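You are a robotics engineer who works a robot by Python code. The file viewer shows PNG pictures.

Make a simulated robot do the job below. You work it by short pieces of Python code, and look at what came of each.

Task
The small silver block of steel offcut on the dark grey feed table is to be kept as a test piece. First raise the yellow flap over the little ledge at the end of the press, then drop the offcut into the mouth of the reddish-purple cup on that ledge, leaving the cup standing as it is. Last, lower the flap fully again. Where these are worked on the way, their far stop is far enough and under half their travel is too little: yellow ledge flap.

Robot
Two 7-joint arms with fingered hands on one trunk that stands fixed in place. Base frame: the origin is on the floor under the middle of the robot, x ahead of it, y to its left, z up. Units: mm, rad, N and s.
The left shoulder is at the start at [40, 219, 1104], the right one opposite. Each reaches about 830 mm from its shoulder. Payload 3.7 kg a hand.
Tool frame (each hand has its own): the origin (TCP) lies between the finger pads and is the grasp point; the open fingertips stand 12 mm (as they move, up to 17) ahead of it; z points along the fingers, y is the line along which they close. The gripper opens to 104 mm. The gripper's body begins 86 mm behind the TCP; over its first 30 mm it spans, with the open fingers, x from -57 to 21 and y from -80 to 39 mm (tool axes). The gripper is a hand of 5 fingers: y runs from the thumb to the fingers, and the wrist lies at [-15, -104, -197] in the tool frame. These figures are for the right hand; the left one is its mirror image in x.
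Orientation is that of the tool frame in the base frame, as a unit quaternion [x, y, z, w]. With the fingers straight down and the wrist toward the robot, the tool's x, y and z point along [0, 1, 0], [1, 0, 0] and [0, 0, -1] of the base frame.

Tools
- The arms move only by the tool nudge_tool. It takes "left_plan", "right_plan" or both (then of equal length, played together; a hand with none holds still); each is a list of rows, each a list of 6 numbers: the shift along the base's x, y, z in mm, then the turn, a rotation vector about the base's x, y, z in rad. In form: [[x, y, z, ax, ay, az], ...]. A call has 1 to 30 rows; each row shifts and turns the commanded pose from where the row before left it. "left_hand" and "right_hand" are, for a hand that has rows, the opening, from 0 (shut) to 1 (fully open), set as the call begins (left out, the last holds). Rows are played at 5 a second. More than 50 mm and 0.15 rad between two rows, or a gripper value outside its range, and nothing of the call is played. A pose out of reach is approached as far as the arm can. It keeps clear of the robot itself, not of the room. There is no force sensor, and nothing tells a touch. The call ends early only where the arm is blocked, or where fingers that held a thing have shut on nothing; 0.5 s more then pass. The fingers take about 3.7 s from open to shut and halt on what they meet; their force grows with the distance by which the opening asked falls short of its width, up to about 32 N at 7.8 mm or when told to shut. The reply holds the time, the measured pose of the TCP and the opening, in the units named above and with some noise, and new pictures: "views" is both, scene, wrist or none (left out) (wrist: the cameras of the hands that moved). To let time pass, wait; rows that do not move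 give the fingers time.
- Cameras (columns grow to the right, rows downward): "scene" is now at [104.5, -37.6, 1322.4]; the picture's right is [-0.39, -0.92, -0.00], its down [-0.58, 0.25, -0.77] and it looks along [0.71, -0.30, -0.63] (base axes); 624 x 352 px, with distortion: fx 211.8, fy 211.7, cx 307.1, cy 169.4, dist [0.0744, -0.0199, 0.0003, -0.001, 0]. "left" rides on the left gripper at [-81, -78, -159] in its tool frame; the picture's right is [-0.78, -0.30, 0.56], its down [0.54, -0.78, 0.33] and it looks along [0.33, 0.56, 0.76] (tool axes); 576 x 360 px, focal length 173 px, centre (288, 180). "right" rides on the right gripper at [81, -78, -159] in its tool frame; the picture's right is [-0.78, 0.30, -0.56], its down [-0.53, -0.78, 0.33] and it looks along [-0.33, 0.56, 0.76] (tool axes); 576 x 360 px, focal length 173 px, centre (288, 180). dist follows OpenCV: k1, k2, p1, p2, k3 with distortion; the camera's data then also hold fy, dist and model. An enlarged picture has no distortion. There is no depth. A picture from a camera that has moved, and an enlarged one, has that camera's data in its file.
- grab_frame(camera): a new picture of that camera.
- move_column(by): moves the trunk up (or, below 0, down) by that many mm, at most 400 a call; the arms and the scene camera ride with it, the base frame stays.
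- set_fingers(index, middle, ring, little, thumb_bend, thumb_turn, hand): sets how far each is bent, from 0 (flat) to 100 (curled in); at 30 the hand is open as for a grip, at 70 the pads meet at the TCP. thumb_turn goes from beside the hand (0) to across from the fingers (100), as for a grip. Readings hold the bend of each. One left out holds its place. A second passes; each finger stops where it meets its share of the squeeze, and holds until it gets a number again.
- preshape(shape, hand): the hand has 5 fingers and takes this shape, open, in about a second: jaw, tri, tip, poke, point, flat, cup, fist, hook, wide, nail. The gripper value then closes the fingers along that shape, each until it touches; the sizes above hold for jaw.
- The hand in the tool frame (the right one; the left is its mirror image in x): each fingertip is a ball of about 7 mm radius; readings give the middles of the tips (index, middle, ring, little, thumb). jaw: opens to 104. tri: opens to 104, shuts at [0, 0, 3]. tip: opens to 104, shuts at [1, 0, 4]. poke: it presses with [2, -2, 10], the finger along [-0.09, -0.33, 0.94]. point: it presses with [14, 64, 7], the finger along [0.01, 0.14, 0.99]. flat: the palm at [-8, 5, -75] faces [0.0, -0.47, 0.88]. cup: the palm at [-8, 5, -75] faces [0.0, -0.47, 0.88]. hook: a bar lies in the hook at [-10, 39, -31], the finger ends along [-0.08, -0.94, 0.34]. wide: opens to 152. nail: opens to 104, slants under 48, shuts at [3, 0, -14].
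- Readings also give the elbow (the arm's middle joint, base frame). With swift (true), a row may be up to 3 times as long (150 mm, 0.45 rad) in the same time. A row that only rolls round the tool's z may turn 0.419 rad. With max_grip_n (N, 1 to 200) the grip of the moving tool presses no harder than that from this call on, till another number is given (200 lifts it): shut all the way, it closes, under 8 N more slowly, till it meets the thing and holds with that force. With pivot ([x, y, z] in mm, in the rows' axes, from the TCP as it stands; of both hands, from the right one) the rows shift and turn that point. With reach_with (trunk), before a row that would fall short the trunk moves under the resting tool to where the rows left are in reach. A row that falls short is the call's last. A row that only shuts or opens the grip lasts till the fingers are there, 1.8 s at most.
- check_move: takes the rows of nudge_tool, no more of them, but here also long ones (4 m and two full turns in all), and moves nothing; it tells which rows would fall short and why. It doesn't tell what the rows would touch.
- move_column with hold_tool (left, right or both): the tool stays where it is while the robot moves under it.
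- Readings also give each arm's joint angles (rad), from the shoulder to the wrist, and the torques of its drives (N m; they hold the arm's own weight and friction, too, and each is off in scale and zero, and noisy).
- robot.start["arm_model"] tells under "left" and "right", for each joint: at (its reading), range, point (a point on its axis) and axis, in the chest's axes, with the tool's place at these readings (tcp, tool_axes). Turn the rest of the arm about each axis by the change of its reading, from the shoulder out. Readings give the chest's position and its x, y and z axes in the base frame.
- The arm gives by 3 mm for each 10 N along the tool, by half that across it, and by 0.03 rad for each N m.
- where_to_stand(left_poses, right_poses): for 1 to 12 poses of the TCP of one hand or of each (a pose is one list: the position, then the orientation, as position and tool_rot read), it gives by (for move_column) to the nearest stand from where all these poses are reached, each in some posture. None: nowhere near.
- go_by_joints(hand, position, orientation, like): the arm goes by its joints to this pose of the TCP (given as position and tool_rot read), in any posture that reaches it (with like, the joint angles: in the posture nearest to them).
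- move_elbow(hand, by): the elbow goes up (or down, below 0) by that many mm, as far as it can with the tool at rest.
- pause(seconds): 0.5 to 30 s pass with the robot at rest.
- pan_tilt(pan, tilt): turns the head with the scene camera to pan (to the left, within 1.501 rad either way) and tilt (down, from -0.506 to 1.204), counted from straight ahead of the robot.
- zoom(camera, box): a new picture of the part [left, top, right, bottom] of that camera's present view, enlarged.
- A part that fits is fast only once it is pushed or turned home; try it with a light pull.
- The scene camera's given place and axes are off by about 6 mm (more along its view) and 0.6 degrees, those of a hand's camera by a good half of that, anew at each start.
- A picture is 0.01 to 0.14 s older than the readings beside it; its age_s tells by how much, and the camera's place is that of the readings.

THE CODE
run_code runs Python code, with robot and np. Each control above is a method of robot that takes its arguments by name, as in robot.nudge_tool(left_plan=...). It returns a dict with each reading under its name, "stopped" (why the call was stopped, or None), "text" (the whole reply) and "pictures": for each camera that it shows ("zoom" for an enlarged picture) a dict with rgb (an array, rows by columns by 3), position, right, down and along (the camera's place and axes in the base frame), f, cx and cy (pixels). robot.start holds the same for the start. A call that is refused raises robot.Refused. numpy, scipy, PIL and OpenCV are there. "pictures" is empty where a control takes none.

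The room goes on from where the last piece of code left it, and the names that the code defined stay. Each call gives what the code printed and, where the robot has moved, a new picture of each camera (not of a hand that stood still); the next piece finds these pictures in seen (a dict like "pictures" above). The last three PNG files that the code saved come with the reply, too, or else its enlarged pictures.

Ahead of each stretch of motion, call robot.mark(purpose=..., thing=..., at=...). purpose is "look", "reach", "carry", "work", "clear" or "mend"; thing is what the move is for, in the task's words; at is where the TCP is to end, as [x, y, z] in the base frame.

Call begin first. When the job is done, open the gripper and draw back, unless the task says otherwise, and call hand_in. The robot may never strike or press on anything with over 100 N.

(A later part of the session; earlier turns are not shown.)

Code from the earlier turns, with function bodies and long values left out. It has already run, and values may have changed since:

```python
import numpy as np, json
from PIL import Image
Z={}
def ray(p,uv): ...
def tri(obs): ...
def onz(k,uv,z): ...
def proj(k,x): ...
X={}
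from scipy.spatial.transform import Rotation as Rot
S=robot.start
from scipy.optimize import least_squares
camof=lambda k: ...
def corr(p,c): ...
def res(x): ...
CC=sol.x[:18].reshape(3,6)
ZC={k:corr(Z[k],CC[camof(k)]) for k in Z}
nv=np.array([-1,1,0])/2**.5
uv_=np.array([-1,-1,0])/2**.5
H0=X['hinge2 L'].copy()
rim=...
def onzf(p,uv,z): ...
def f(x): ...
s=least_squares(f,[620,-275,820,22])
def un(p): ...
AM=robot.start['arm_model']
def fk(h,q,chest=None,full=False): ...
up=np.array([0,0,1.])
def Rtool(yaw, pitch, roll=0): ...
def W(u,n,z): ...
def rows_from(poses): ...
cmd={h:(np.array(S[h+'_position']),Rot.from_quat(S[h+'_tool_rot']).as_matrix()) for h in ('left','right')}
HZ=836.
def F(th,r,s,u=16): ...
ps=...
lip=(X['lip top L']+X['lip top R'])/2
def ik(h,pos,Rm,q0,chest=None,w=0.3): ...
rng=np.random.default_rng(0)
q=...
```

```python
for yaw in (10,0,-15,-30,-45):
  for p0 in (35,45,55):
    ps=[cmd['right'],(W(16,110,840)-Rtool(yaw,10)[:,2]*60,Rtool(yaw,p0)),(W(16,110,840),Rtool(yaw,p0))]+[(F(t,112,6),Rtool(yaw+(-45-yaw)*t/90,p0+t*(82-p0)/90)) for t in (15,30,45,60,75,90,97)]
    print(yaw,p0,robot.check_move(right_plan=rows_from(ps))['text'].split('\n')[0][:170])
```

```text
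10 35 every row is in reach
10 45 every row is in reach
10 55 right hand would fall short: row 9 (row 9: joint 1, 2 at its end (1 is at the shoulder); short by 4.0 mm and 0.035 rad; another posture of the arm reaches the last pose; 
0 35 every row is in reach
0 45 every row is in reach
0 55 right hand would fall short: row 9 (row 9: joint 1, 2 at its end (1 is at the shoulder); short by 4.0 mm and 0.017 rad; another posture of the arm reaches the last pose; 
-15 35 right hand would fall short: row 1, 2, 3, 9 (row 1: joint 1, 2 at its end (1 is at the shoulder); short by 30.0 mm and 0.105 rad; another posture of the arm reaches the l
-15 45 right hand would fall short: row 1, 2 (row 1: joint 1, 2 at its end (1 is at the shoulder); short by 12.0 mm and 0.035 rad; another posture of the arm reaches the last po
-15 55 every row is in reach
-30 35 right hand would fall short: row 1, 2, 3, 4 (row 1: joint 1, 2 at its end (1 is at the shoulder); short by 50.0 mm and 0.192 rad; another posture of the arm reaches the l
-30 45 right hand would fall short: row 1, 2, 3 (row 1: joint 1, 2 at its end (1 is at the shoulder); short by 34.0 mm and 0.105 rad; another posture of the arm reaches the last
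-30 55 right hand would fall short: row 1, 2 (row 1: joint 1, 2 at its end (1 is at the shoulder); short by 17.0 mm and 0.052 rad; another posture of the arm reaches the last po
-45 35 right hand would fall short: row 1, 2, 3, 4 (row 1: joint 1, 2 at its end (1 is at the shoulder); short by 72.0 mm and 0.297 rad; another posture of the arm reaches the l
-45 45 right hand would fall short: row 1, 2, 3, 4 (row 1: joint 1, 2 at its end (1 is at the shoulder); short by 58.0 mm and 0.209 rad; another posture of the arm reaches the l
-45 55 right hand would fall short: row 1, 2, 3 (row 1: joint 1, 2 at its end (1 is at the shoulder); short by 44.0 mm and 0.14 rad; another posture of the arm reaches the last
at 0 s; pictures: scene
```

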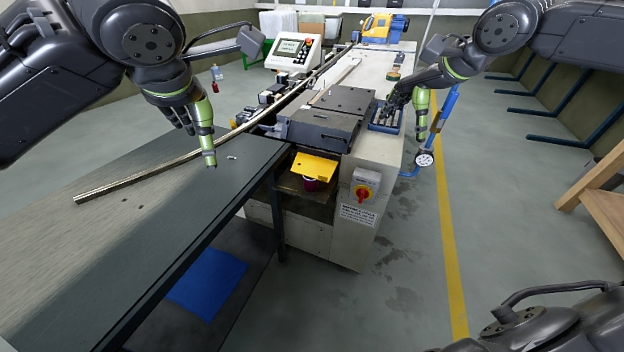

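```python
def show(r,hs=('left','right')):
    print('t',r['t'],'stopped',r['stopped'],'chest',r['chest position'])
    for h in hs:
        if h+'_position' not in r: continue
        Rm=Rot.from_quat(r[h+'_tool_rot']).as_matrix()
        print(h,r[h+'_position'],'un',un(r[h+'_position']),'err',(np.array(r[h+'_position'])-cmd[h][0]).round(1),Rot.from_matrix(Rm@cmd[h][1].T).as_rotvec().round(3),'w',r[h+'_width'])
        print('  q',r[h+'_joint angles'],'tau',r[h+'_joint torques'],'elbow',r[h+'_elbow'])
        print('  tips',r[h+'_fingertips'],r[h+'_bend'])
robot.mark(purpose='reach',thing='yellow ledge flap',at=list(map(float,W(16,110,840))))
r=robot.move_column(by=-70)
for h in cmd: cmd[h]=(cmd[h][0]+[0,0,-70],cmd[h][1])
show(r)
def lineun(obs):
    A=[];b=[]
    for p,uv in obs:
        o,d=ray(p,uv);o2=np.array([(o-H0)@nv,o[2]]);d2=np.array([d@nv,d[2]]);m=np.array([-d2[1],d2[0]]);m/=np.linalg.norm(m);A.append(m);b.append(m@o2)
    x=np.linalg.lstsq(np.array(A),np.array(b),rcond=None)[0];return x.round(1),(np.array(A)@x-b).round(1)
print('handle bar',lineun([(ZC['s_cov'],(320,201)),(ZC['s_cov'],(400,217)),(ZC['l_cov'],(300,103)),(ZC['l_cov'],(440,68)),(ZC['r_cov'],(287,225)),(ZC['r_cov'],(308,282))]))
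arc=[(F(t,112,6),Rtool(-45,35+t*0.52)) for t in (15,30,45,60,75,90,97)]
for via in [[(np.array([470,-380,950.]),Rtool(-5,65))],[(np.array([480,-360,930.]),Rtool(-10,60))],[(np.array([480,-340,930.]),Rtool(0,55))],[(np.array([500,-330,900.]),Rtool(-10,45))],[(np.array([460,-400,930.]),Rtool(-15,70))],[(np.array([470,-370,930.]),Rtool(-20,60))],[]]:
    ps=[cmd['right']]+via+[(W(16,170,850),Rtool(-45,35)),(W(16,110,840),Rtool(-45,35))]+arc
    print(robot.check_move(right_plan=rows_from(ps))['text'].split('\n')[0][:200])
```

```text
t 1.4 stopped None chest [0.9, -1.3, 1032.8]
left [469.8, 0.7, 1044.6] un [-123.3  408.9 1044.6] err [-0.9  0.1  0.9] [ 0.001  0.001 -0.   ] w 103.6
  q [1.752, 0.227, -1.086, 1.689, 1.133, -1.958, 1.264] tau [14.3, 0.87, 4.54, -2.21, -0.89, 0.13, 0.01] elbow [346.7, 274.2, 1098.9]
  tips [[-6.2, 57.8, 2.9], [10.9, 59.2, 4.1], [27.5, 60.4, -0.3], [42.9, 57.3, -19.6], [0.4, -59.2, 1.2]] [30.0, 30.0, 30.0, 30.0, 30.0, 97.0]
right [425.4, -405.0, 1027.8] un [ 195.   153.5 1027.8] err [-0.4  0.5  1.4] [-0.     0.003  0.   ] w 103.4
  q [0.141, 2.142, 0.063, 1.871, 1.972, -0.981, 0.344] tau [6.02, 10.44, 5.45, -3.98, -0.29, 0.83, 0.13] elbow [33.9, -486.1, 1209.0]
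  tips [[6.5, 58.3, 3.4], [-10.8, 59.5, 3.5], [-28.1, 59.8, -0.2], [-43.5, 56.9, -19.4], [0.6, -59.3, 2.4]] [30.0, 30.0, 30.0, 30.0, 30.0, 97.0]
handle bar (array([-10.2, 933.9]), array([-0.8, -0.2,  1.2,  0.5, -0.3, -0.4]))
every row is in reach
right hand would fall short: row 2, 3, 4 (row 2: joint 1, 2 at its end (1 is at the shoulder); short by 37.0 mm and 0.209 rad; another posture of the arm reaches the last pose; with reach_with the rob
every row is in reach
every row is in reach
every row is in reach
right hand would fall short: row 2, 3, 4 (row 2: joint 1, 2 at its end (1 is at the shoulder); short by 42.0 mm and 0.175 rad; another posture of the arm reaches the last pose; with reach_with the rob
right hand would fall short: row 1, 2, 3 (row 1: joint 1, 2 at its end (1 is at the shoulder); short by 40.0 mm and 0.192 rad; another posture of the arm reaches the last pose; with reach_with the rob
at 1 s; pictures: scene, right, left
```

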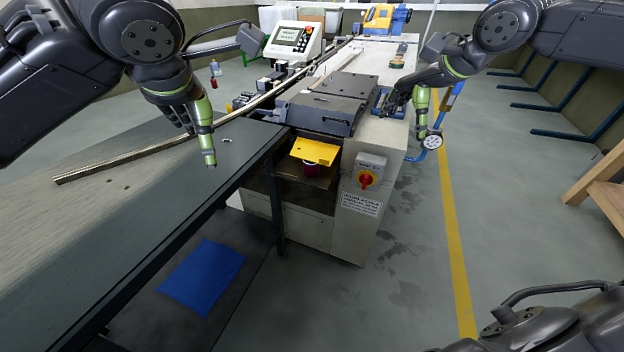

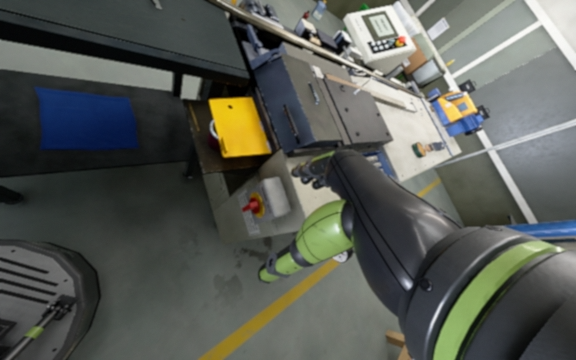

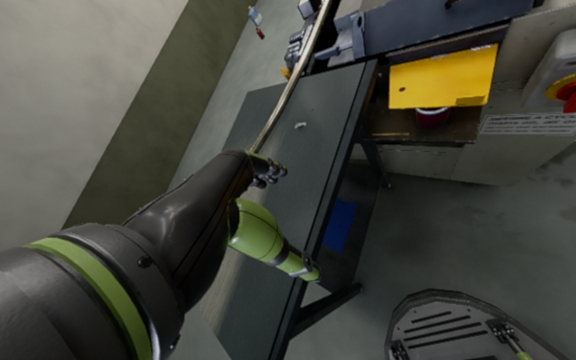

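```python
from scipy.interpolate import CubicSpline, PchipInterpolator
from scipy.spatial.transform import RotationSpline
def smooth(poses,n,ease=0.6):
    d=[0]
    for a,b in zip(poses[:-1],poses[1:]):
        d.append(d[-1]+max(np.linalg.norm(b[0]-a[0]),300*np.linalg.norm(Rot.from_matrix(b[1]@a[1].T).as_rotvec()),1e-3))
    d=np.array(d)/d[-1]
    ps=PchipInterpolator(d,np.array([p[0] for p in poses]));rs=RotationSpline(d,Rot.from_matrix(np.array([p[1] for p in poses])))
    t=np.linspace(0,1,n+1);t=(1-ease)*t+ease*(1-np.cos(np.pi*t))/2;t=np.clip(t,0,1)
    return [(ps(x),rs(x).as_matrix()) for x in t]
def go(h,path,hand=None,views=None,check=True,**kw):
    global r
    rows=rows_from(path)
    if check:
        tx=robot.check_move(**{h+'_plan':rows})['text'].split('\n')[0]
        if 'every row' not in tx: print('NOT MOVED',tx);return None
    a={h+'_plan':rows};a.update(kw)
    if hand is not None:a[h+'_hand']=hand
    if views:a['views']=views
    r=robot.nudge_tool(**a);cmd[h]=path[-1];show(r,(h,));return r
pre=(W(16,160,850),Rtool(-45,35))
path=smooth([cmd['right'],(np.array([470,-375,940.]),Rtool(-4,62)),pre],16)
robot.mark(purpose='reach',thing='yellow ledge flap',at=list(map(float,W(16,110,840))))
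go('right',path,hand=0.25)
print(r['text'])
```

```text
t 5.6 stopped None chest [1.3, -0.9, 1035.2]
right [545.3, -272.7, 853.0] un [ 16.6 162.2 853. ] err [-2.   1.1  3. ] [ 0.004 -0.     0.002] w 25.3
  q [0.583, 0.485, -0.86, 1.927, -0.881, -1.751, 1.237] tau [12.11, 2.72, 4.07, 3.52, -1.09, 0.32, 0.06] elbow [210.5, -353.3, 802.2]
  tips [[5.9, 20.2, 3.7], [-10.6, 20.6, 3.5], [-27.6, 20.8, -0.9], [-41.7, 22.7, -12.5], [0.6, -21.2, 3.8]] [60.0, 60.0, 60.0, 59.0, 60.0, 100.0]
t: 5.6
left_position: [470.5, 0.7, 1043.7]
left_tool_rot: [0.706, 0.708, -0.001, -0.002]
left_width: 103.6
left_shape: jaw
left_bend: [30.0, 30.0, 30.0, 30.0, 30.0, 97.0]
left_fingertips: [[-6.2, 57.8, 2.9], [10.9, 59.2, 4.1], [27.5, 60.4, -0.3], [42.9, 57.3, -19.6], [0.4, -59.2, 1.2]]
left_joint angles: [1.751, 0.225, -1.087, 1.693, 1.131, -1.96, 1.269]
left_joint torques: [14.58, 0.79, 4.91, -2.08, -0.82, 0.06, -0.04]
left_elbow: [346.7, 274.2, 1098.9]
right_position: [545.3, -272.7, 853.0]
right_tool_rot: [0.82, 0.34, 0.178, 0.425]
right_width: 25.3
right_shape: jaw
right_bend: [60.0, 60.0, 60.0, 59.0, 60.0, 100.0]
right_fingertips: [[5.9, 20.2, 3.7], [-10.6, 20.6, 3.5], [-27.6, 20.8, -0.9], [-41.7, 22.7, -12.5], [0.6, -21.2, 3.8]]
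right_joint angles: [0.583, 0.485, -0.86, 1.927, -0.881, -1.751, 1.237]
right_joint torques: [12.11, 2.72, 4.07, 3.52, -1.09, 0.32, 0.06]
right_elbow: [210.5, -353.3, 802.2]
right joints allow a turn about the tool's z of: [1.745, -5.411]
trunk travel left (down, up): [-272.0, 200.0]
chest position: [1.3, -0.9, 1035.2]
chest axes: [[1.0, 0.0, -0.0017], [0.0, 1.0, 0.0007], [0.0017, -0.0007, 1.0]]
head pan, tilt: [-0.403, 0.684]
at 6 s; pictures: scene, right
```

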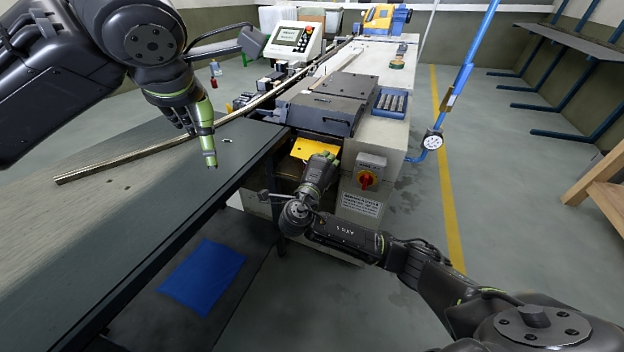

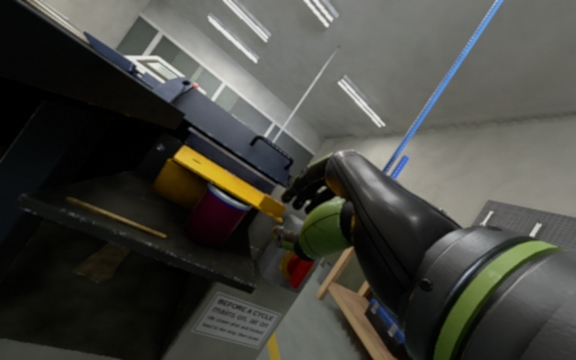

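```python
ci={'scene':0,'left':1,'right':2}
def zoom(cam,box,key):
    p=robot.zoom(camera=cam,box=box)['pictures']['zoom'];Z[key]=p;ZC[key]=corr(p,CC[ci[cam]]);return ZC[key]
def tipsW(r,h):
    Rm=Rot.from_quat(r[h+'_tool_rot']).as_matrix();return np.array(r[h+'_position'])+np.array(r[h+'_fingertips'])@Rm.T
zoom('right',[140,130,332,250],'r_a');zoom('right',[240,170,360,260],'r_b');zoom('left',[400,60,576,200],'l_a')
for k in ('r_a','r_b','l_a'):
    print(k,{n:proj(ZC[k],X[n]).round() for n in ('flap FL','flap FR','tab topL','tab topR','hole')},[proj(ZC[k],t).round() for t in tipsW(r,'right')[[0,4]]])
print([un(t) for t in tipsW(r,'right')])
```

```text
r_a {'flap FL': array([105.,  79.]), 'flap FR': array([433., 269.]), 'tab topL': array([379., 191.]), 'tab topR': array([440., 230.]), 'hole': array([175.,  91.])} [array([441., 201.]), array([417., 306.])]
r_b {'flap FL': array([-213.,  -54.]), 'flap FR': array([226., 198.]), 'tab topL': array([153.,  95.]), 'tab topR': array([235., 146.]), 'hole': array([-119.,  -39.])} [array([236., 108.]), array([204., 249.])]
l_a {'flap FL': array([ 95., 123.]), 'flap FR': array([347., 110.]), 'tab topL': array([270.,  94.]), 'tab topR': array([344.,  87.]), 'hole': array([129.,  73.])} [array([301., 111.]), array([294., 175.])]
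[array([ 10.8, 147.6, 867.4]), array([ 27.3, 147.5, 867.8]), array([ 44.3, 150.9, 870.4]), array([ 58.4, 159.3, 878.6]), array([ 16. , 171.3, 833.5])]
at 6 s; pictures: 062_zoom.png, 063_zoom.png, 064_zoom.png
```

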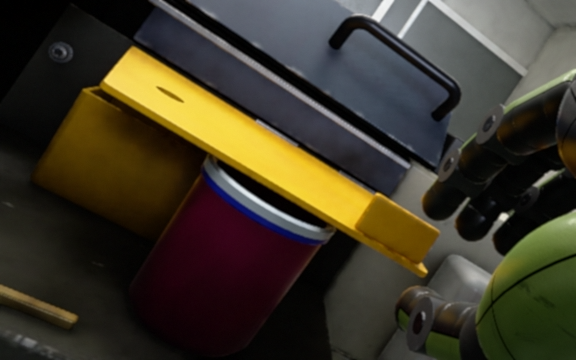

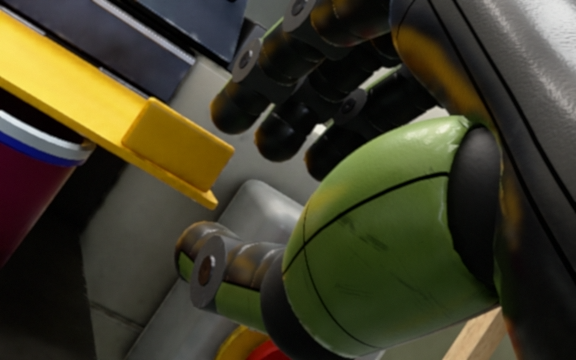

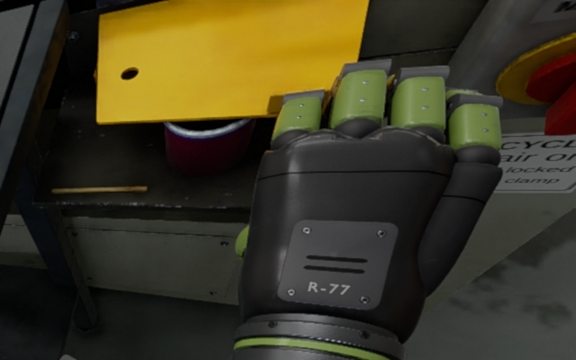

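```python
def toolplane(k,uv,r,h,x):
    Rm=Rot.from_quat(r[h+'_tool_rot']).as_matrix();o,d=ray(ZC[k],uv);o=Rm.T@(o-np.array(r[h+'_position']));d=Rm.T@d
    return (o+d*(x-o[0])/d[0]).round(1)
for nm,uv,xs in [('thumb IP',(207+3,270-3),(8,10,12)),('thumb axis mid',(250+3,283-3),(0,2,4)),('thumb MCP',(305+3,298-3),(0,3,6)),('index DIP',(247+3,58-3),(13,15,17)),('index PIP',(298+3,8-3),(15,17,19))]:
    print(nm,[toolplane('r_b',uv,r,'right',x) for x in xs])
print('box corner bottom',un(onzf(ZC['r_a'],(33,178),763)),un(onzf(ZC['r_a'],(150,236),763)))
print('cup right edge ray',[un(onzf(ZC['r_a'],(333,232),z)) for z in (826,828,830)])
```

```text
thumb IP [array([  8. , -31.3, -16.5]), array([ 10. , -32.5, -20.2]), array([ 12. , -33.8, -24. ])]
thumb axis mid [array([  0. , -31.4, -23. ]), array([  2. , -32.5, -26.2]), array([  4. , -33.6, -29.5])]
thumb MCP [array([  0. , -36.1, -44.4]), array([  3. , -37.6, -48.6]), array([  6. , -39. , -52.7])]
index DIP [array([13. , 30.2, -8.3]), array([ 15. ,  27.2, -12.6]), array([ 17. ,  24.1, -16.9])]
index PIP [array([ 15. ,  36.1, -31.8]), array([ 17. ,  32.7, -35.5]), array([ 19. ,  29.4, -39.2])]
box corner bottom [-131.1   45.1  763. ] [-72.4  45.5 763. ]
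cup right edge ray [array([ -7.6, 105.7, 826. ]), array([ -9.7, 114. , 828. ]), array([-11.8, 122.4, 830. ])]
at 6 s; pictures: none, as the robot has not moved
```

```python
cmd['right']=(cmd['right'][0]+np.array([-1.6,0.9,2.6]),cmd['right'][1])
TH=np.array([0.6,-21.2,3.8])
def by_thumb(pt,p,yaw=-45):
    Rm=Rtool(yaw,p);return (pt-Rm@TH,Rm)
def segd(p,a,b):
    t=np.clip((p-a)@(b-a)/((b-a)@(b-a)),0,1);return np.linalg.norm(p-a-t*(b-a))
def clear(pose,th):
    g=lambda y,z:un(pose[0]+pose[1]@np.array([0,y,z]))[1:]
    pts=[un(F(th,r_,s_))[1:] for r_ in range(60,128) for s_ in (-1.2,2)]+[un(F(th,r_,s_))[1:] for r_ in (119,123) for s_ in range(2,20)]
    t=[g(-21.2,3.8),g(-31,-16),g(-38,-49)];i=[g(20.2,3.7),g(27,-12.6),g(34,-36)]
    d=lambda L,P_:min(segd(p,a,b) for p in P_ for a,b in zip(L[:-1],L[1:]))
    return round(d(t,pts)-7.5,1),round(d(i,pts)-7.5,1),round(d(i,[np.array([-10,934.])])-12,1)
pit=PchipInterpolator([0,25,50,70,90],[35,44,57,70,86])
entry=smooth([cmd['right'],by_thumb(W(17,145,833),35),by_thumb(W(17,128,825),35),by_thumb(W(17,116,823),35)],7)
print([clear(p,0) for p in entry])
ths=[1,4,9,15,21,27,33,39,45,51,56,60]
arc=[by_thumb(F(t,115,-9,17),float(pit(t))) for t in ths]
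print([clear(p,t) for p,t in zip(arc,ths)])
print([clear(by_thumb(F(t,115,-9,17),float(pit(t))),t) for t in (65,70,75,80,85,90)])
ok=min(min(clear(p,0)[:2]) for p in entry)>1.5
if ok:
    robot.mark(purpose='reach',thing='yellow ledge flap',at=list(map(float,entry[-1][0])))
    go('right',entry)
    zoom('right',[240,150,380,250],'r_c')
```

```text
[(np.float64(36.3), np.float64(19.5), np.float64(158.9)), (np.float64(31.2), np.float64(15.0), np.float64(154.1)), (np.float64(23.2), np.float64(8.7), np.float64(146.7)), (np.float64(13.3), np.float64(4.6), np.float64(137.9)), (np.float64(4.2), np.float64(3.0), np.float64(130.3)), (np.float64(2.2), np.float64(6.6), np.float64(125.2)), (np.float64(2.7), np.float64(12.0), np.float64(119.6)), (np.float64(2.5), np.float64(11.5), np.float64(115.7))]
[(np.float64(-1.4), np.float64(15.8), np.float64(111.6)), (np.float64(-0.9), np.float64(16.5), np.float64(108.3)), (np.float64(-0.2), np.float64(16.4), np.float64(102.4)), (np.float64(0.3), np.float64(14.7), np.float64(94.9)), (np.float64(0.3), np.float64(13.3), np.float64(87.0)), (np.float64(0.3), np.float64(12.0), np.float64(78.7)), (np.float64(0.2), np.float64(10.9), np.float64(70.2)), (np.float64(0.2), np.float64(9.8), np.float64(61.3)), (np.float64(0.3), np.float64(9.0), np.float64(52.2)), (np.float64(0.3), np.float64(8.1), np.float64(43.1)), (np.float64(0.3), np.float64(7.7), np.float64(35.4)), (np.float64(0.3), np.float64(7.2), np.float64(29.6))]
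[(np.float64(0.3), np.float64(6.8), np.float64(22.5)), (np.float64(0.3), np.float64(6.4), np.float64(16.4)), (np.float64(0.4), np.float64(6.1), np.float64(12.2)), (np.float64(0.2), np.float64(6.1), np.float64(10.8)), (np.float64(0.3), np.float64(5.9), np.float64(12.9)), (np.float64(0.3), np.float64(5.8), np.float64(18.0))]
t 7.4 stopped None chest [1.4, -1.1, 1035.2]
right [584.6, -313.7, 841.7] un [ 17.8 105.4 841.7] err [ 0.9 -1.2 -0.8] [ 0.005 -0.    -0.003] w 25.3
  q [0.6, 0.531, -0.796, 1.791, -0.812, -1.6, 1.319] tau [12.12, 3.6, 4.58, 3.72, -1.12, 0.33, 0.04] elbow [210.2, -365.3, 812.7]
  tips [[5.9, 20.2, 3.7], [-10.6, 20.6, 3.5], [-27.6, 20.8, -0.9], [-41.7, 22.7, -12.5], [0.6, -21.2, 3.8]] [60.0, 60.0, 60.0, 59.0, 60.0, 100.0]
at 7 s; pictures: scene, right, 067_zoom.png
```

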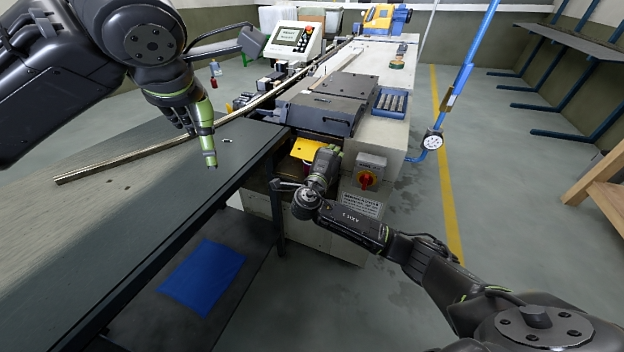

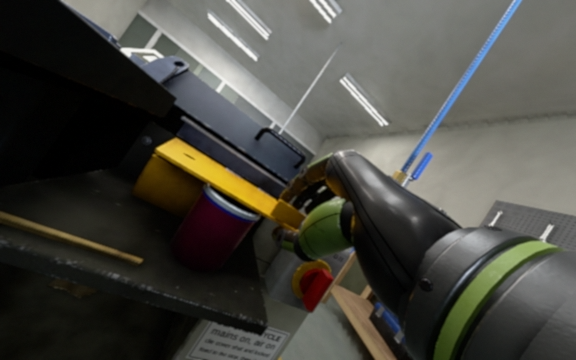

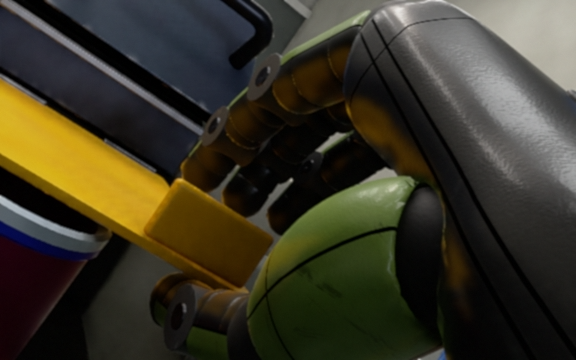

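```python
robot.mark(purpose='work',thing='yellow ledge flap',at=list(map(float,by_thumb(F(85,115,-9,17),82)[0])))
go('right',[cmd['right']]+arc)
zoom('scene',[270,100,374,190],'s_d');zoom('right',[150,130,380,290],'r_d');zoom('left',[370,0,560,130],'l_d')
for k in ('s_d','r_d','l_d'):
    print(k,[(t,proj(ZC[k],F(t,73.8,0,-97.9)).round(),proj(ZC[k],F(t,120,0,-113.4)).round()) for t in (55,60,65)])
```

```text
t 10.1 stopped None chest [2.4, -1.5, 1033.6]
right [623.7, -353.6, 944.0] un [ 18.4  49.6 944. ] err [-1.6  0.5 -0.1] [-0.005  0.004  0.   ] w 25.1
  q [0.981, 0.461, -0.466, 1.642, -0.202, -1.752, 0.841] tau [16.0, 3.39, 3.72, 3.29, -0.98, 0.99, 0.1] elbow [291.0, -350.0, 890.4]
  tips [[5.9, 20.2, 3.7], [-10.6, 20.6, 3.5], [-27.6, 20.8, -0.9], [-41.7, 22.7, -12.5], [0.6, -21.2, 3.8]] [60.0, 60.0, 60.0, 59.0, 60.0, 100.0]
s_d [(55, array([237., 115.]), array([207.,  85.])), (60, array([239., 108.]), array([211.,  75.])), (65, array([242., 103.]), array([216.,  65.]))]
r_d [(55, array([ 79., 119.]), array([28., 68.])), (60, array([ 88., 108.]), array([49., 47.])), (65, array([97., 98.]), array([69., 27.]))]
l_d [(55, array([119., 149.]), array([ 80., 138.])), (60, array([121., 138.]), array([ 82., 119.])), (65, array([123., 128.]), array([ 85., 101.]))]
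at 10 s; pictures: scene, right, 071_zoom.png, 072_zoom.png, 073_zoom.png
```

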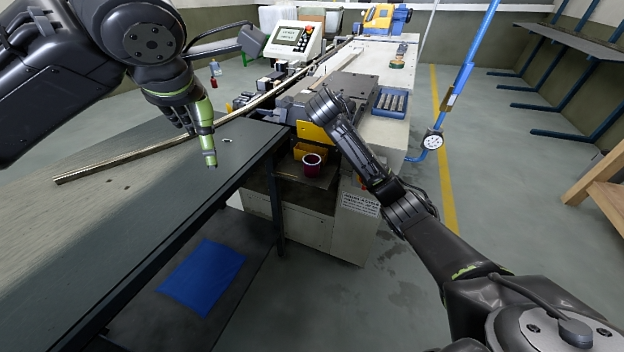

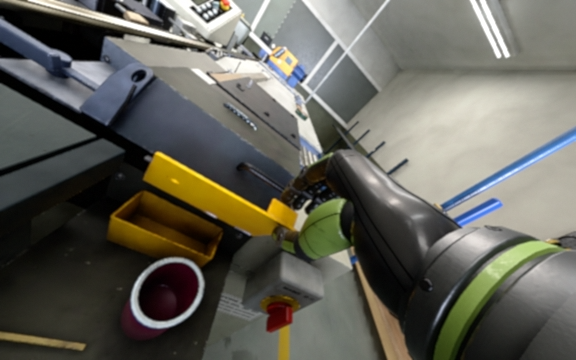

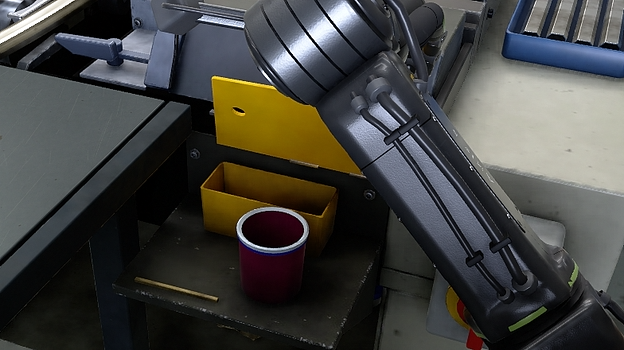

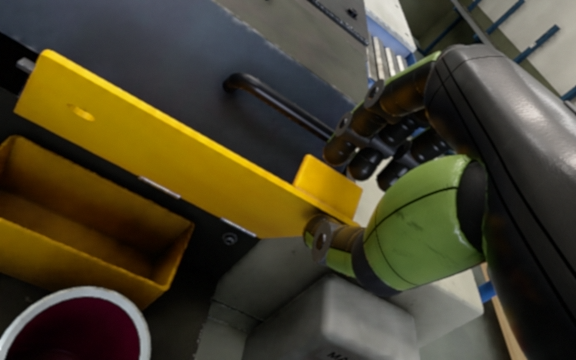

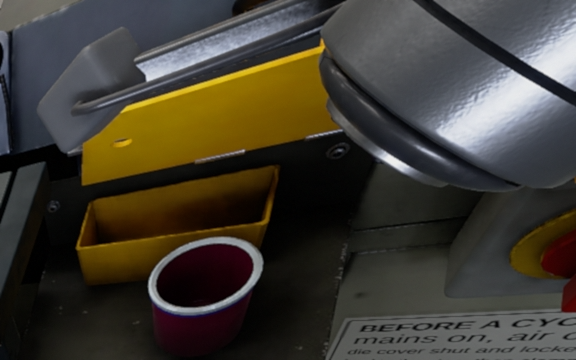

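```python
def flap_angle(p,t0):
    # best-fitting flap angle from the yellow outline near its upper left corner
    from scipy.ndimage import map_coordinates
    im=p['rgb'].astype(float);yel=np.clip(((im[...,0]+im[...,1])/2-im[...,2])/100,0,1)
    best=[]
    for t in np.arange(t0-12,t0+12,0.25):
        a=np.array([proj(p,F(t,120+7.6*(u+113.4)/147,1.5,u)) for u in np.linspace(-105,-30,30)])
        d=a[-1]-a[0];nrm=np.array([-d[1],d[0]])/np.linalg.norm(d)
        f=lambda q:map_coordinates(yel,[q[:,1]-.5,q[:,0]-.5],order=1).mean()
        best.append((f(a+2*nrm)-f(a-2*nrm),t))
    return max(best)
print(flap_angle(ZC['r_d'],60))
go('right',[cmd['right']]+[by_thumb(F(t,115,-9,17),float(pit(t))) for t in (63,66.5,70,73)])
zoom('right',[150,100,406,260],'r_e');print(flap_angle(ZC['r_e'],72))
```

```text
(np.float64(0.9450669757238214), np.float64(59.25))
t 11.3 stopped None chest [2.3, -1.6, 1033.6]
right [642.9, -371.1, 952.0] un [ 17.2  23.6 952. ] err [-0.   0.6 -1.4] [-0.001 -0.002 -0.   ] w 24.3
  q [1.101, 0.433, -0.398, 1.44, -0.091, -1.751, 0.761] tau [17.37, 1.84, 2.82, 3.12, -0.73, 0.78, 0.06] elbow [307.1, -344.7, 920.4]
  tips [[5.9, 20.2, 3.7], [-10.6, 20.6, 3.5], [-27.6, 20.8, -0.9], [-41.7, 22.7, -12.5], [0.6, -21.2, 3.8]] [60.0, 60.0, 60.0, 59.0, 61.0, 100.0]
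(np.float64(0.9291990563548598), np.float64(72.0))
at 11 s; pictures: scene, right, 077_zoom.png
```

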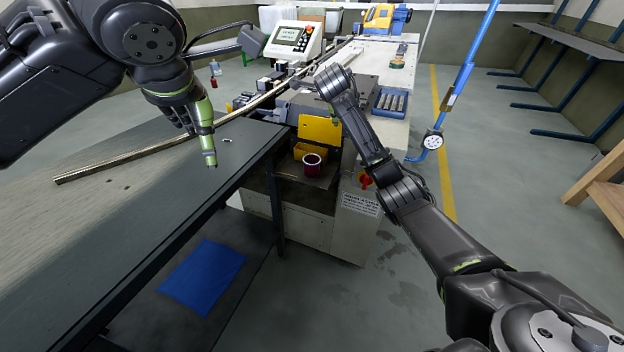

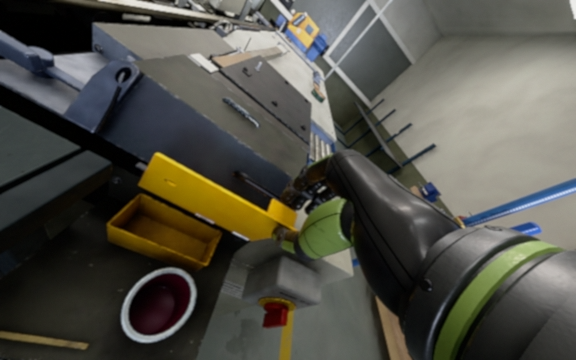

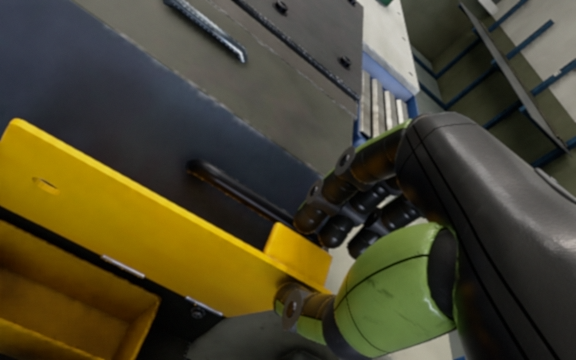

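```python
last=72.0;thc=73
while thc<90:
    thc+=3
    if go('right',[cmd['right'],by_thumb(F(thc,115.5,-9,17),float(pit(thc)))]) is None: thc-=3;break
    zoom('right',[130,100,386,260],'r_e');sc,a=flap_angle(ZC['r_e'],thc-1);print('cmd',thc,'flap',a,round(sc,2))
    tau=r['right_joint torques'];lag=np.linalg.norm(np.array(r['right_position'])-cmd['right'][0])
    if a<thc-2.0 or a-last<1.9 or lag>3 or r['stopped'] or abs(tau[5]-0.85)>0.8 or r['right_width']>26.5: break
    last=a
```

```text
t 12.0 stopped None chest [2.5, -1.6, 1033.6]
right [647.8, -375.6, 953.8] un [ 16.9  17.  953.8] err [ 0.7  0.3 -1.4] [ 0.     0.004 -0.001] w 26.4
  q [1.14, 0.422, -0.384, 1.372, -0.065, -1.752, 0.737] tau [16.89, 2.52, 2.64, 3.69, -0.72, 0.88, 0.15] elbow [313.9, -345.0, 929.4]
  tips [[5.9, 20.2, 3.7], [-10.6, 20.6, 3.5], [-27.6, 20.8, -0.9], [-41.7, 22.7, -12.5], [0.6, -21.2, 3.8]] [60.0, 60.0, 60.0, 59.0, 59.0, 100.0]
cmd 76 flap 75.5 0.9
t 12.7 stopped None chest [2.5, -1.5, 1033.6]
right [650.3, -380.5, 956.6] un [ 18.6  11.8 956.6] err [-1.2 -0.3  0.4] [ 0.003 -0.001 -0.   ] w 25.9
  q [1.169, 0.417, -0.372, 1.316, -0.044, -1.747, 0.719] tau [16.81, 2.86, 2.69, 3.61, -0.71, 0.69, 0.07] elbow [317.7, -339.0, 938.1]
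  tips [[5.9, 20.2, 3.7], [-10.6, 20.6, 3.5], [-27.6, 20.8, -0.9], [-41.7, 22.7, -12.5], [0.6, -21.2, 3.8]] [60.0, 60.0, 60.0, 59.0, 60.0, 100.0]
cmd 79 flap 78.0 0.89
t 13.4 stopped None chest [2.6, -1.6, 1033.6]
right [657.0, -386.7, 956.9] un [ 18.3   2.6 956.9] err [ 1.1 -2.1  0.1] [-0. -0. -0.] w 25.4
  q [1.208, 0.41, -0.36, 1.239, -0.023, -1.74, 0.695] tau [17.27, 2.77, 2.21, 3.93, -0.75, 0.82, 0.13] elbow [321.3, -338.8, 949.7]
  tips [[5.9, 20.2, 3.7], [-10.6, 20.6, 3.5], [-27.6, 20.8, -0.9], [-41.7, 22.7, -12.5], [0.6, -21.2, 3.8]] [60.0, 60.0, 60.0, 59.0, 60.0, 100.0]
cmd 82 flap 81.75 0.89
t 14.0 stopped None chest [2.6, -1.6, 1033.6]
right [660.2, -390.0, 956.5] un [ 18.3  -2.  956.5] err [-0.1 -0.9 -0.6] [-0.001  0.001 -0.002] w 25.4
  q [1.246, 0.401, -0.349, 1.162, -0.005, -1.733, 0.674] tau [17.29, 2.64, 1.99, 4.01, -0.65, 0.7, 0.1] elbow [321.7, -336.3, 955.8]
  tips [[5.9, 20.2, 3.7], [-10.6, 20.6, 3.5], [-27.6, 20.8, -0.9], [-41.7, 22.7, -12.5], [0.6, -21.2, 3.8]] [60.0, 60.0, 60.0, 59.0, 60.0, 100.0]
cmd 85 flap 84.75 0.89
t 14.6 stopped None chest [2.1, -1.2, 1033.6]
right [664.6, -393.9, 956.6] un [ 18.   -7.8 956.6] err [-0.2 -0.4 -0.4] [-0.002 -0.     0.002] w 25.1
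  q [1.285, 0.391, -0.34, 1.08, 0.012, -1.721, 0.656] tau [18.24, 2.65, 1.83, 3.66, -0.86, 1.17, 0.14] elbow [328.5, -335.0, 970.9]
  tips [[5.9, 20.2, 3.7], [-10.6, 20.6, 3.5], [-27.6, 20.8, -0.9], [-41.7, 22.7, -12.5], [-1.6, -23.9, 3.9]] [60.0, 60.0, 60.0, 59.0, 59.0, 100.0]
cmd 88 flap 85.0 0.87
at 15 s; pictures: scene, right, 087_zoom.png, 090_zoom.png, 093_zoom.png
```

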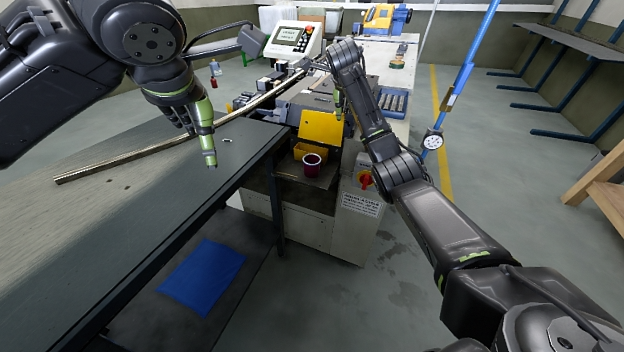

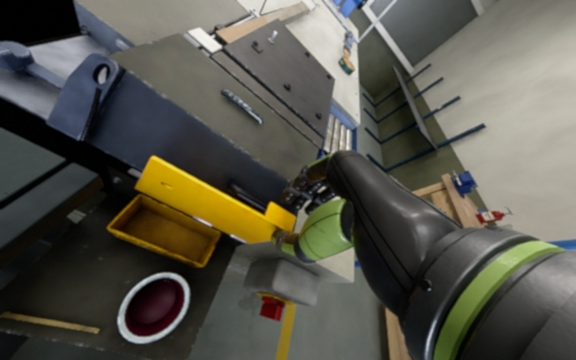

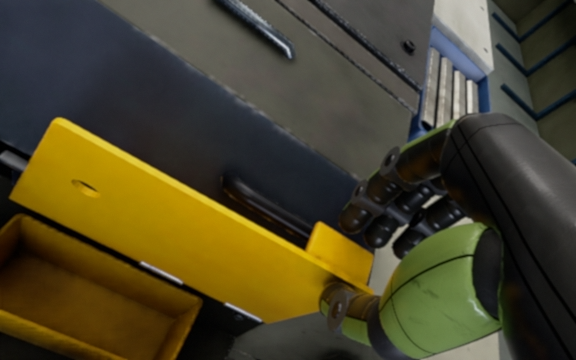

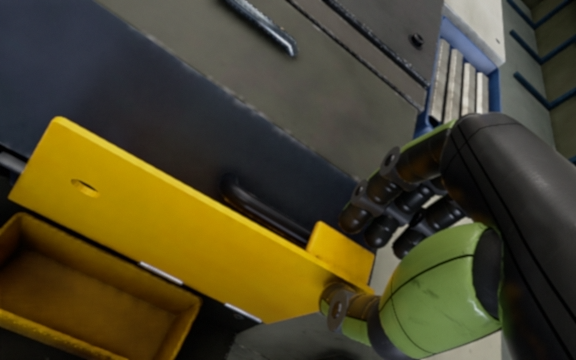

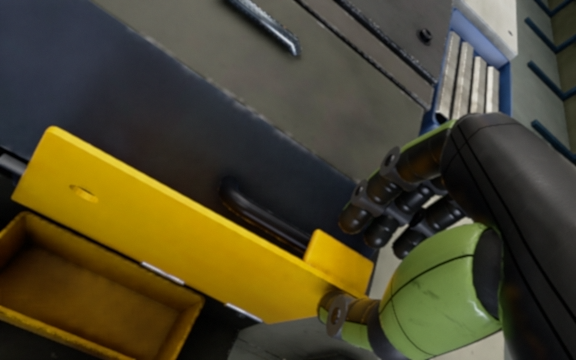

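```python
go('right',[cmd['right'],by_thumb(F(83.7,115.5,-9,17),float(pit(88)))])
zoom('right',[130,100,386,260],'r_e');print(flap_angle(ZC['r_e'],84))
robot.mark(purpose='reach',thing='steel offcut',at=[750.,-29.,882.])
r=robot.preshape(shape='nail',hand='left');show(r,('left',));print(r['text'])
zoom('scene',[130,90,270,175],'s_f');zoom('right',[100,255,212,355],'r_cup')
```

```text
t 15.3 stopped None chest [2.5, -1.7, 1033.6]
right [658.0, -388.1, 954.9] un [1.860e+01 9.000e-01 9.549e+02] err [-0.7 -0.7 -0.8] [-0.002 -0.005 -0.   ] w 22.3
  q [1.26, 0.393, -0.339, 1.134, 0.009, -1.751, 0.668] tau [17.58, 1.45, 1.86, 3.89, -0.56, 0.75, 0.09] elbow [327.1, -332.8, 960.7]
  tips [[5.9, 20.2, 3.7], [-10.6, 20.6, 3.5], [-27.6, 20.8, -0.9], [-41.7, 22.7, -12.5], [-0.4, -17.7, 3.5]] [60.0, 60.0, 60.0, 59.0, 63.0, 100.0]
(np.float64(0.8530614512809758), np.float64(85.0))
t 16.2 stopped None chest [2.6, -1.7, 1033.6]
left [470.5, 0.4, 1043.8] un [-123.6  408.2 1043.8] err [-0.2 -0.2  0.1] [ 0.001  0.001 -0.   ] w 97.8
  q [1.754, 0.225, -1.086, 1.693, 1.133, -1.962, 1.269] tau [15.11, 0.44, 4.94, -2.19, -0.76, 0.06, -0.12] elbow [346.7, 274.2, 1098.9]
  tips [[0.6, 57.9, 2.0], [9.4, -3.0, -43.5], [24.8, -8.5, -50.7], [35.8, -8.8, -54.9], [0.4, -59.2, 1.2]] [31.0, 90.0, 93.0, 92.0, 33.0, 97.0]
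t: 16.2
left_position: [470.5, 0.4, 1043.8]
left_tool_rot: [0.706, 0.708, -0.001, -0.002]
left_width: 97.8
left_shape: nail
left_bend: [31.0, 90.0, 93.0, 92.0, 33.0, 97.0]
left_fingertips: [[0.6, 57.9, 2.0], [9.4, -3.0, -43.5], [24.8, -8.5, -50.7], [35.8, -8.8, -54.9], [0.4, -59.2, 1.2]]
left_joint angles: [1.754, 0.225, -1.086, 1.693, 1.133, -1.962, 1.269]
left_joint torques: [15.11, 0.44, 4.94, -2.19, -0.76, 0.06, -0.12]
left_elbow: [346.7, 274.2, 1098.9]
right_position: [658.7, -388.0, 955.8]
right_tool_rot: [0.923, 0.382, 0.02, 0.047]
right_width: 26.1
right_shape: jaw
right_bend: [60.0, 60.0, 60.0, 59.0, 59.0, 100.0]
right_fingertips: [[5.9, 20.2, 3.7], [-10.6, 20.6, 3.5], [-27.6, 20.8, -0.9], [-41.7, 22.7, -12.5], [-0.5, -21.5, 2.6]]
right_joint angles: [1.26, 0.394, -0.339, 1.138, 0.009, -1.752, 0.667]
right_joint torques: [17.96, 2.04, 1.84, 3.8, -0.5, 0.68, 0.09]
right_elbow: [329.2, -335.2, 961.3]
trunk travel left (down, up): [-272.0, 200.0]
chest position: [2.6, -1.7, 1033.6]
chest axes: [[1.0, 0.0, -0.0025], [0.0, 1.0, 0.0011], [0.0025, -0.0011, 1.0]]
head pan, tilt: [-0.403, 0.684]
at 17 s; pictures: scene, right, left, 097_zoom.png, 099_zoom.png, 100_zoom.png
```

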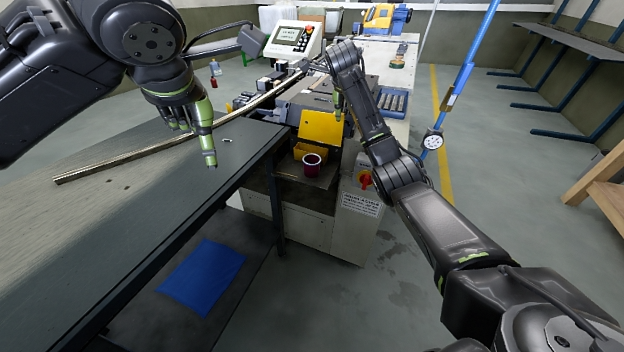

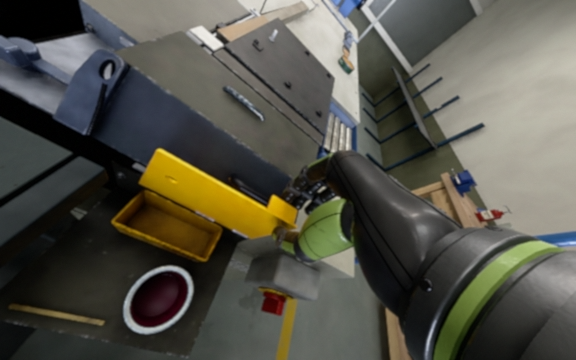

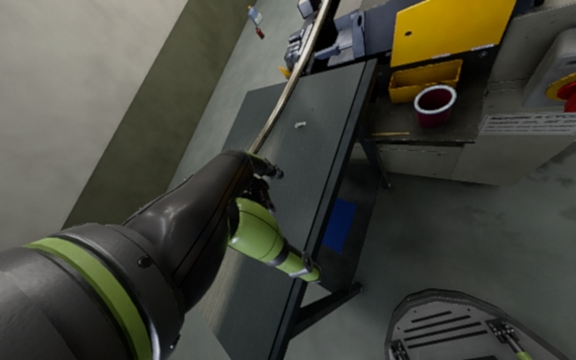

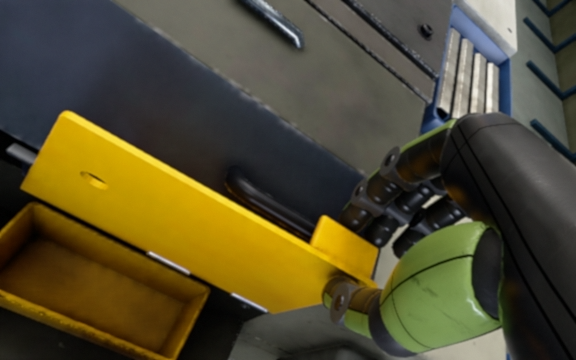

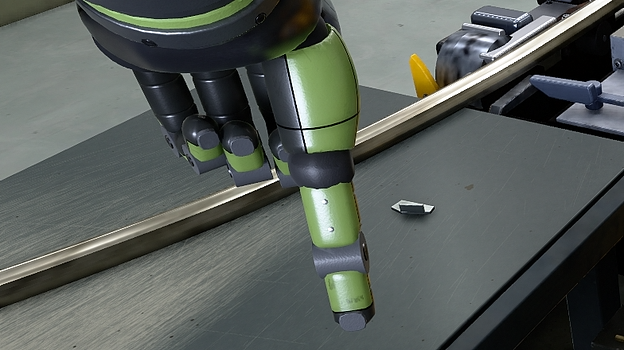

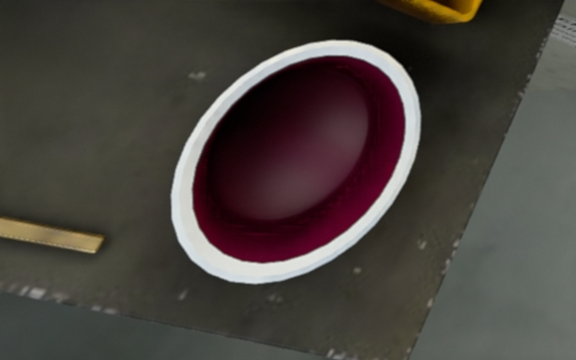

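```python
import cv2
zoom('left',[400,80,472,130],'l_cup');zoom('scene',[292,148,334,180],'s_cup')
def rimpts(p):
    im=p['rgb'].astype(int);m=((im.min(2)>110)).astype(np.uint8)
    n,l,st,_=cv2.connectedComponentsWithStats(m);c=proj(p,[628.5,-278,829])
    i=max(range(1,n),key=lambda i:st[i,4]*(st[i,0]<c[0]<st[i,0]+st[i,2] and st[i,1]<c[1]<st[i,1]+st[i,3]))
    yy,xx=np.nonzero(l==i);s=slice(None,None,max(1,len(xx)//300));return np.c_[xx,yy][s]+.5
RP={k:rimpts(ZC[k]) for k in ('r_cup','l_cup','s_cup')}
def f(x): return [np.linalg.norm(onzf(ZC[k],uv,x[2])[:2]-x[:2])-x[3] for k in RP for uv in RP[k]]
s=least_squares(f,[628,-278,829,30]);cup=s.x;print('cup rim mid',cup.round(1),np.std(s.fun).round(1),un(cup[:3]))
Rg=Rtool(-24.6,78)
mid=np.array([-1.5,0,-9.])
above=(np.array([lip[0],lip[1],918.])-Rg@mid,Rg)
path=smooth([cmd['left'],(above[0]+np.array([-45,8,42]),Rtool(-20,79.5)),above],16)
robot.mark(purpose='reach',thing='steel offcut',at=list(map(float,above[0]+[0,0,-26])))
go('left',path,hand=0.16)
zoom('left',[250,150,378,270],'l_g');zoom('scene',[200,110,272,155],'s_g')
```

```text
cup rim mid [ 627.6 -276.2  827.5   29.9] 1.7 [-39.  101.5 827.5]
t 23.9 stopped None chest [4.3, -0.3, 1034.2]
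left [749.7, -29.3, 907.4] un [-300.   189.8  907.4] err [ 1.7 -1.7 -1.8] [ 0.002 -0.003 -0.   ] w 17.1
  q [1.592, -0.147, -1.192, 0.321, 1.196, -0.846, 0.024] tau [19.84, 0.53, 1.26, 0.99, -0.18, 0.83, 0.0] elbow [349.9, 152.0, 1048.4]
  tips [[-3.0, 15.9, -14.1], [9.4, -3.5, -46.7], [25.4, -7.6, -55.1], [37.2, -8.2, -61.4], [-2.1, -16.3, -14.8]] [73.0, 93.0, 95.0, 96.0, 50.0, 100.0]
at 24 s; pictures: scene, left, 103_zoom.png, 106_zoom.png, 107_zoom.png
```

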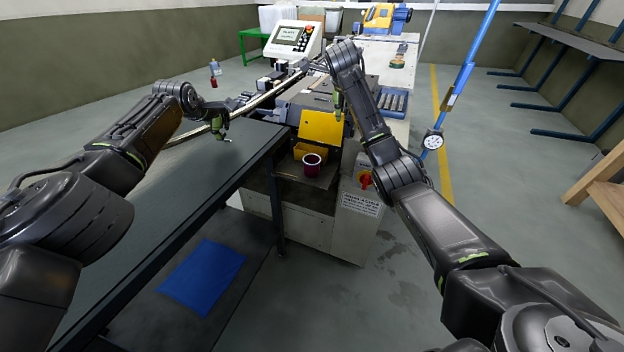

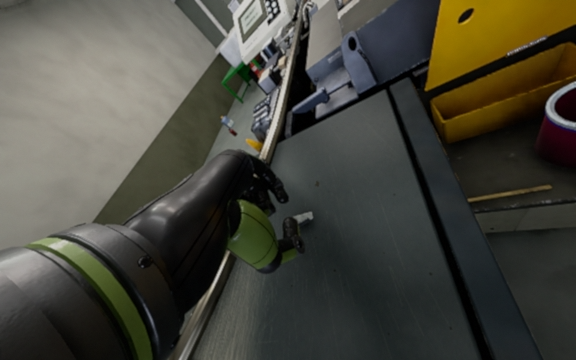

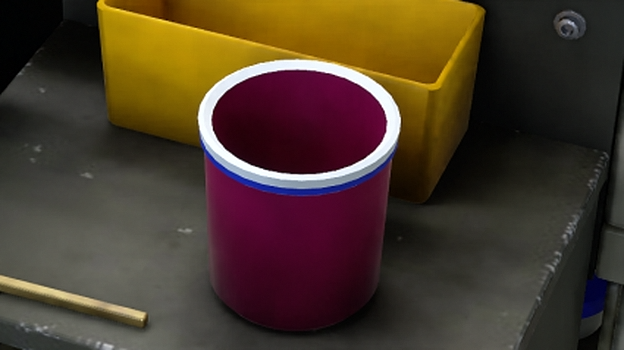

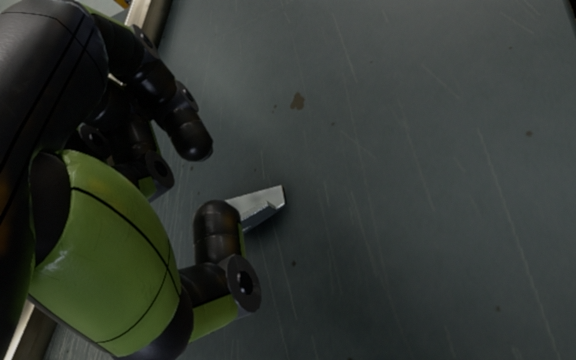

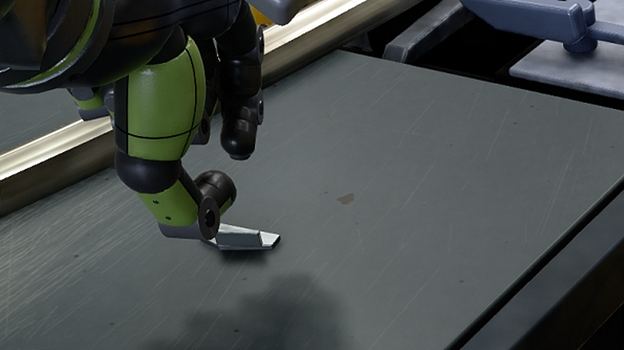

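```python
zoom('left',[262,180,330,268],'l_h');zoom('scene',[207,120,241,147],'s_h')
pr=corr(robot.grab_frame(camera='right')['pictures']['right'],CC[2]);print(proj(pr,lip),proj(pr,tipsW(r,'left')[0]))
for k in ('l_h','s_h'):
    print(k,ZC[k]['f'],{n:proj(ZC[k],X[n]).round() for n in ('off C','off D','lip top R','lip top L')},[proj(ZC[k],t).round() for t in tipsW(r,'left')[[0,4]]])
    im=ZC[k]['rgb'].astype(float)/255
    Image.fromarray((im**0.6*255).astype(np.uint8)).resize((im.shape[1]*2,im.shape[0]*2),Image.LANCZOS).save(k+'.png')
print(tipsW(r,'left').round(1))
```

```text
[-5842.93982633   859.74848087] [15519.39085532  -274.8262488 ]
l_h 708.3 {'off C': array([356., 127.]), 'off D': array([360., 152.]), 'lip top R': array([337., 152.]), 'lip top L': array([284., 181.])} [array([237.,  68.]), array([270., 181.])]
s_h 2767.4 {'off C': array([413., 259.]), 'off D': array([400., 277.]), 'lip top R': array([379., 253.]), 'lip top L': array([305., 251.])} [array([344., 106.]), array([303., 193.])]
[[759.9 -37.3 924.5]
 [741.6 -15.4 952.4]
 [743.    1.6 959.7]
 [746.1  13.1 965.8]
 [731.5 -23.3 918.4]]
at 24 s; pictures: l_h.png, s_h.png
```

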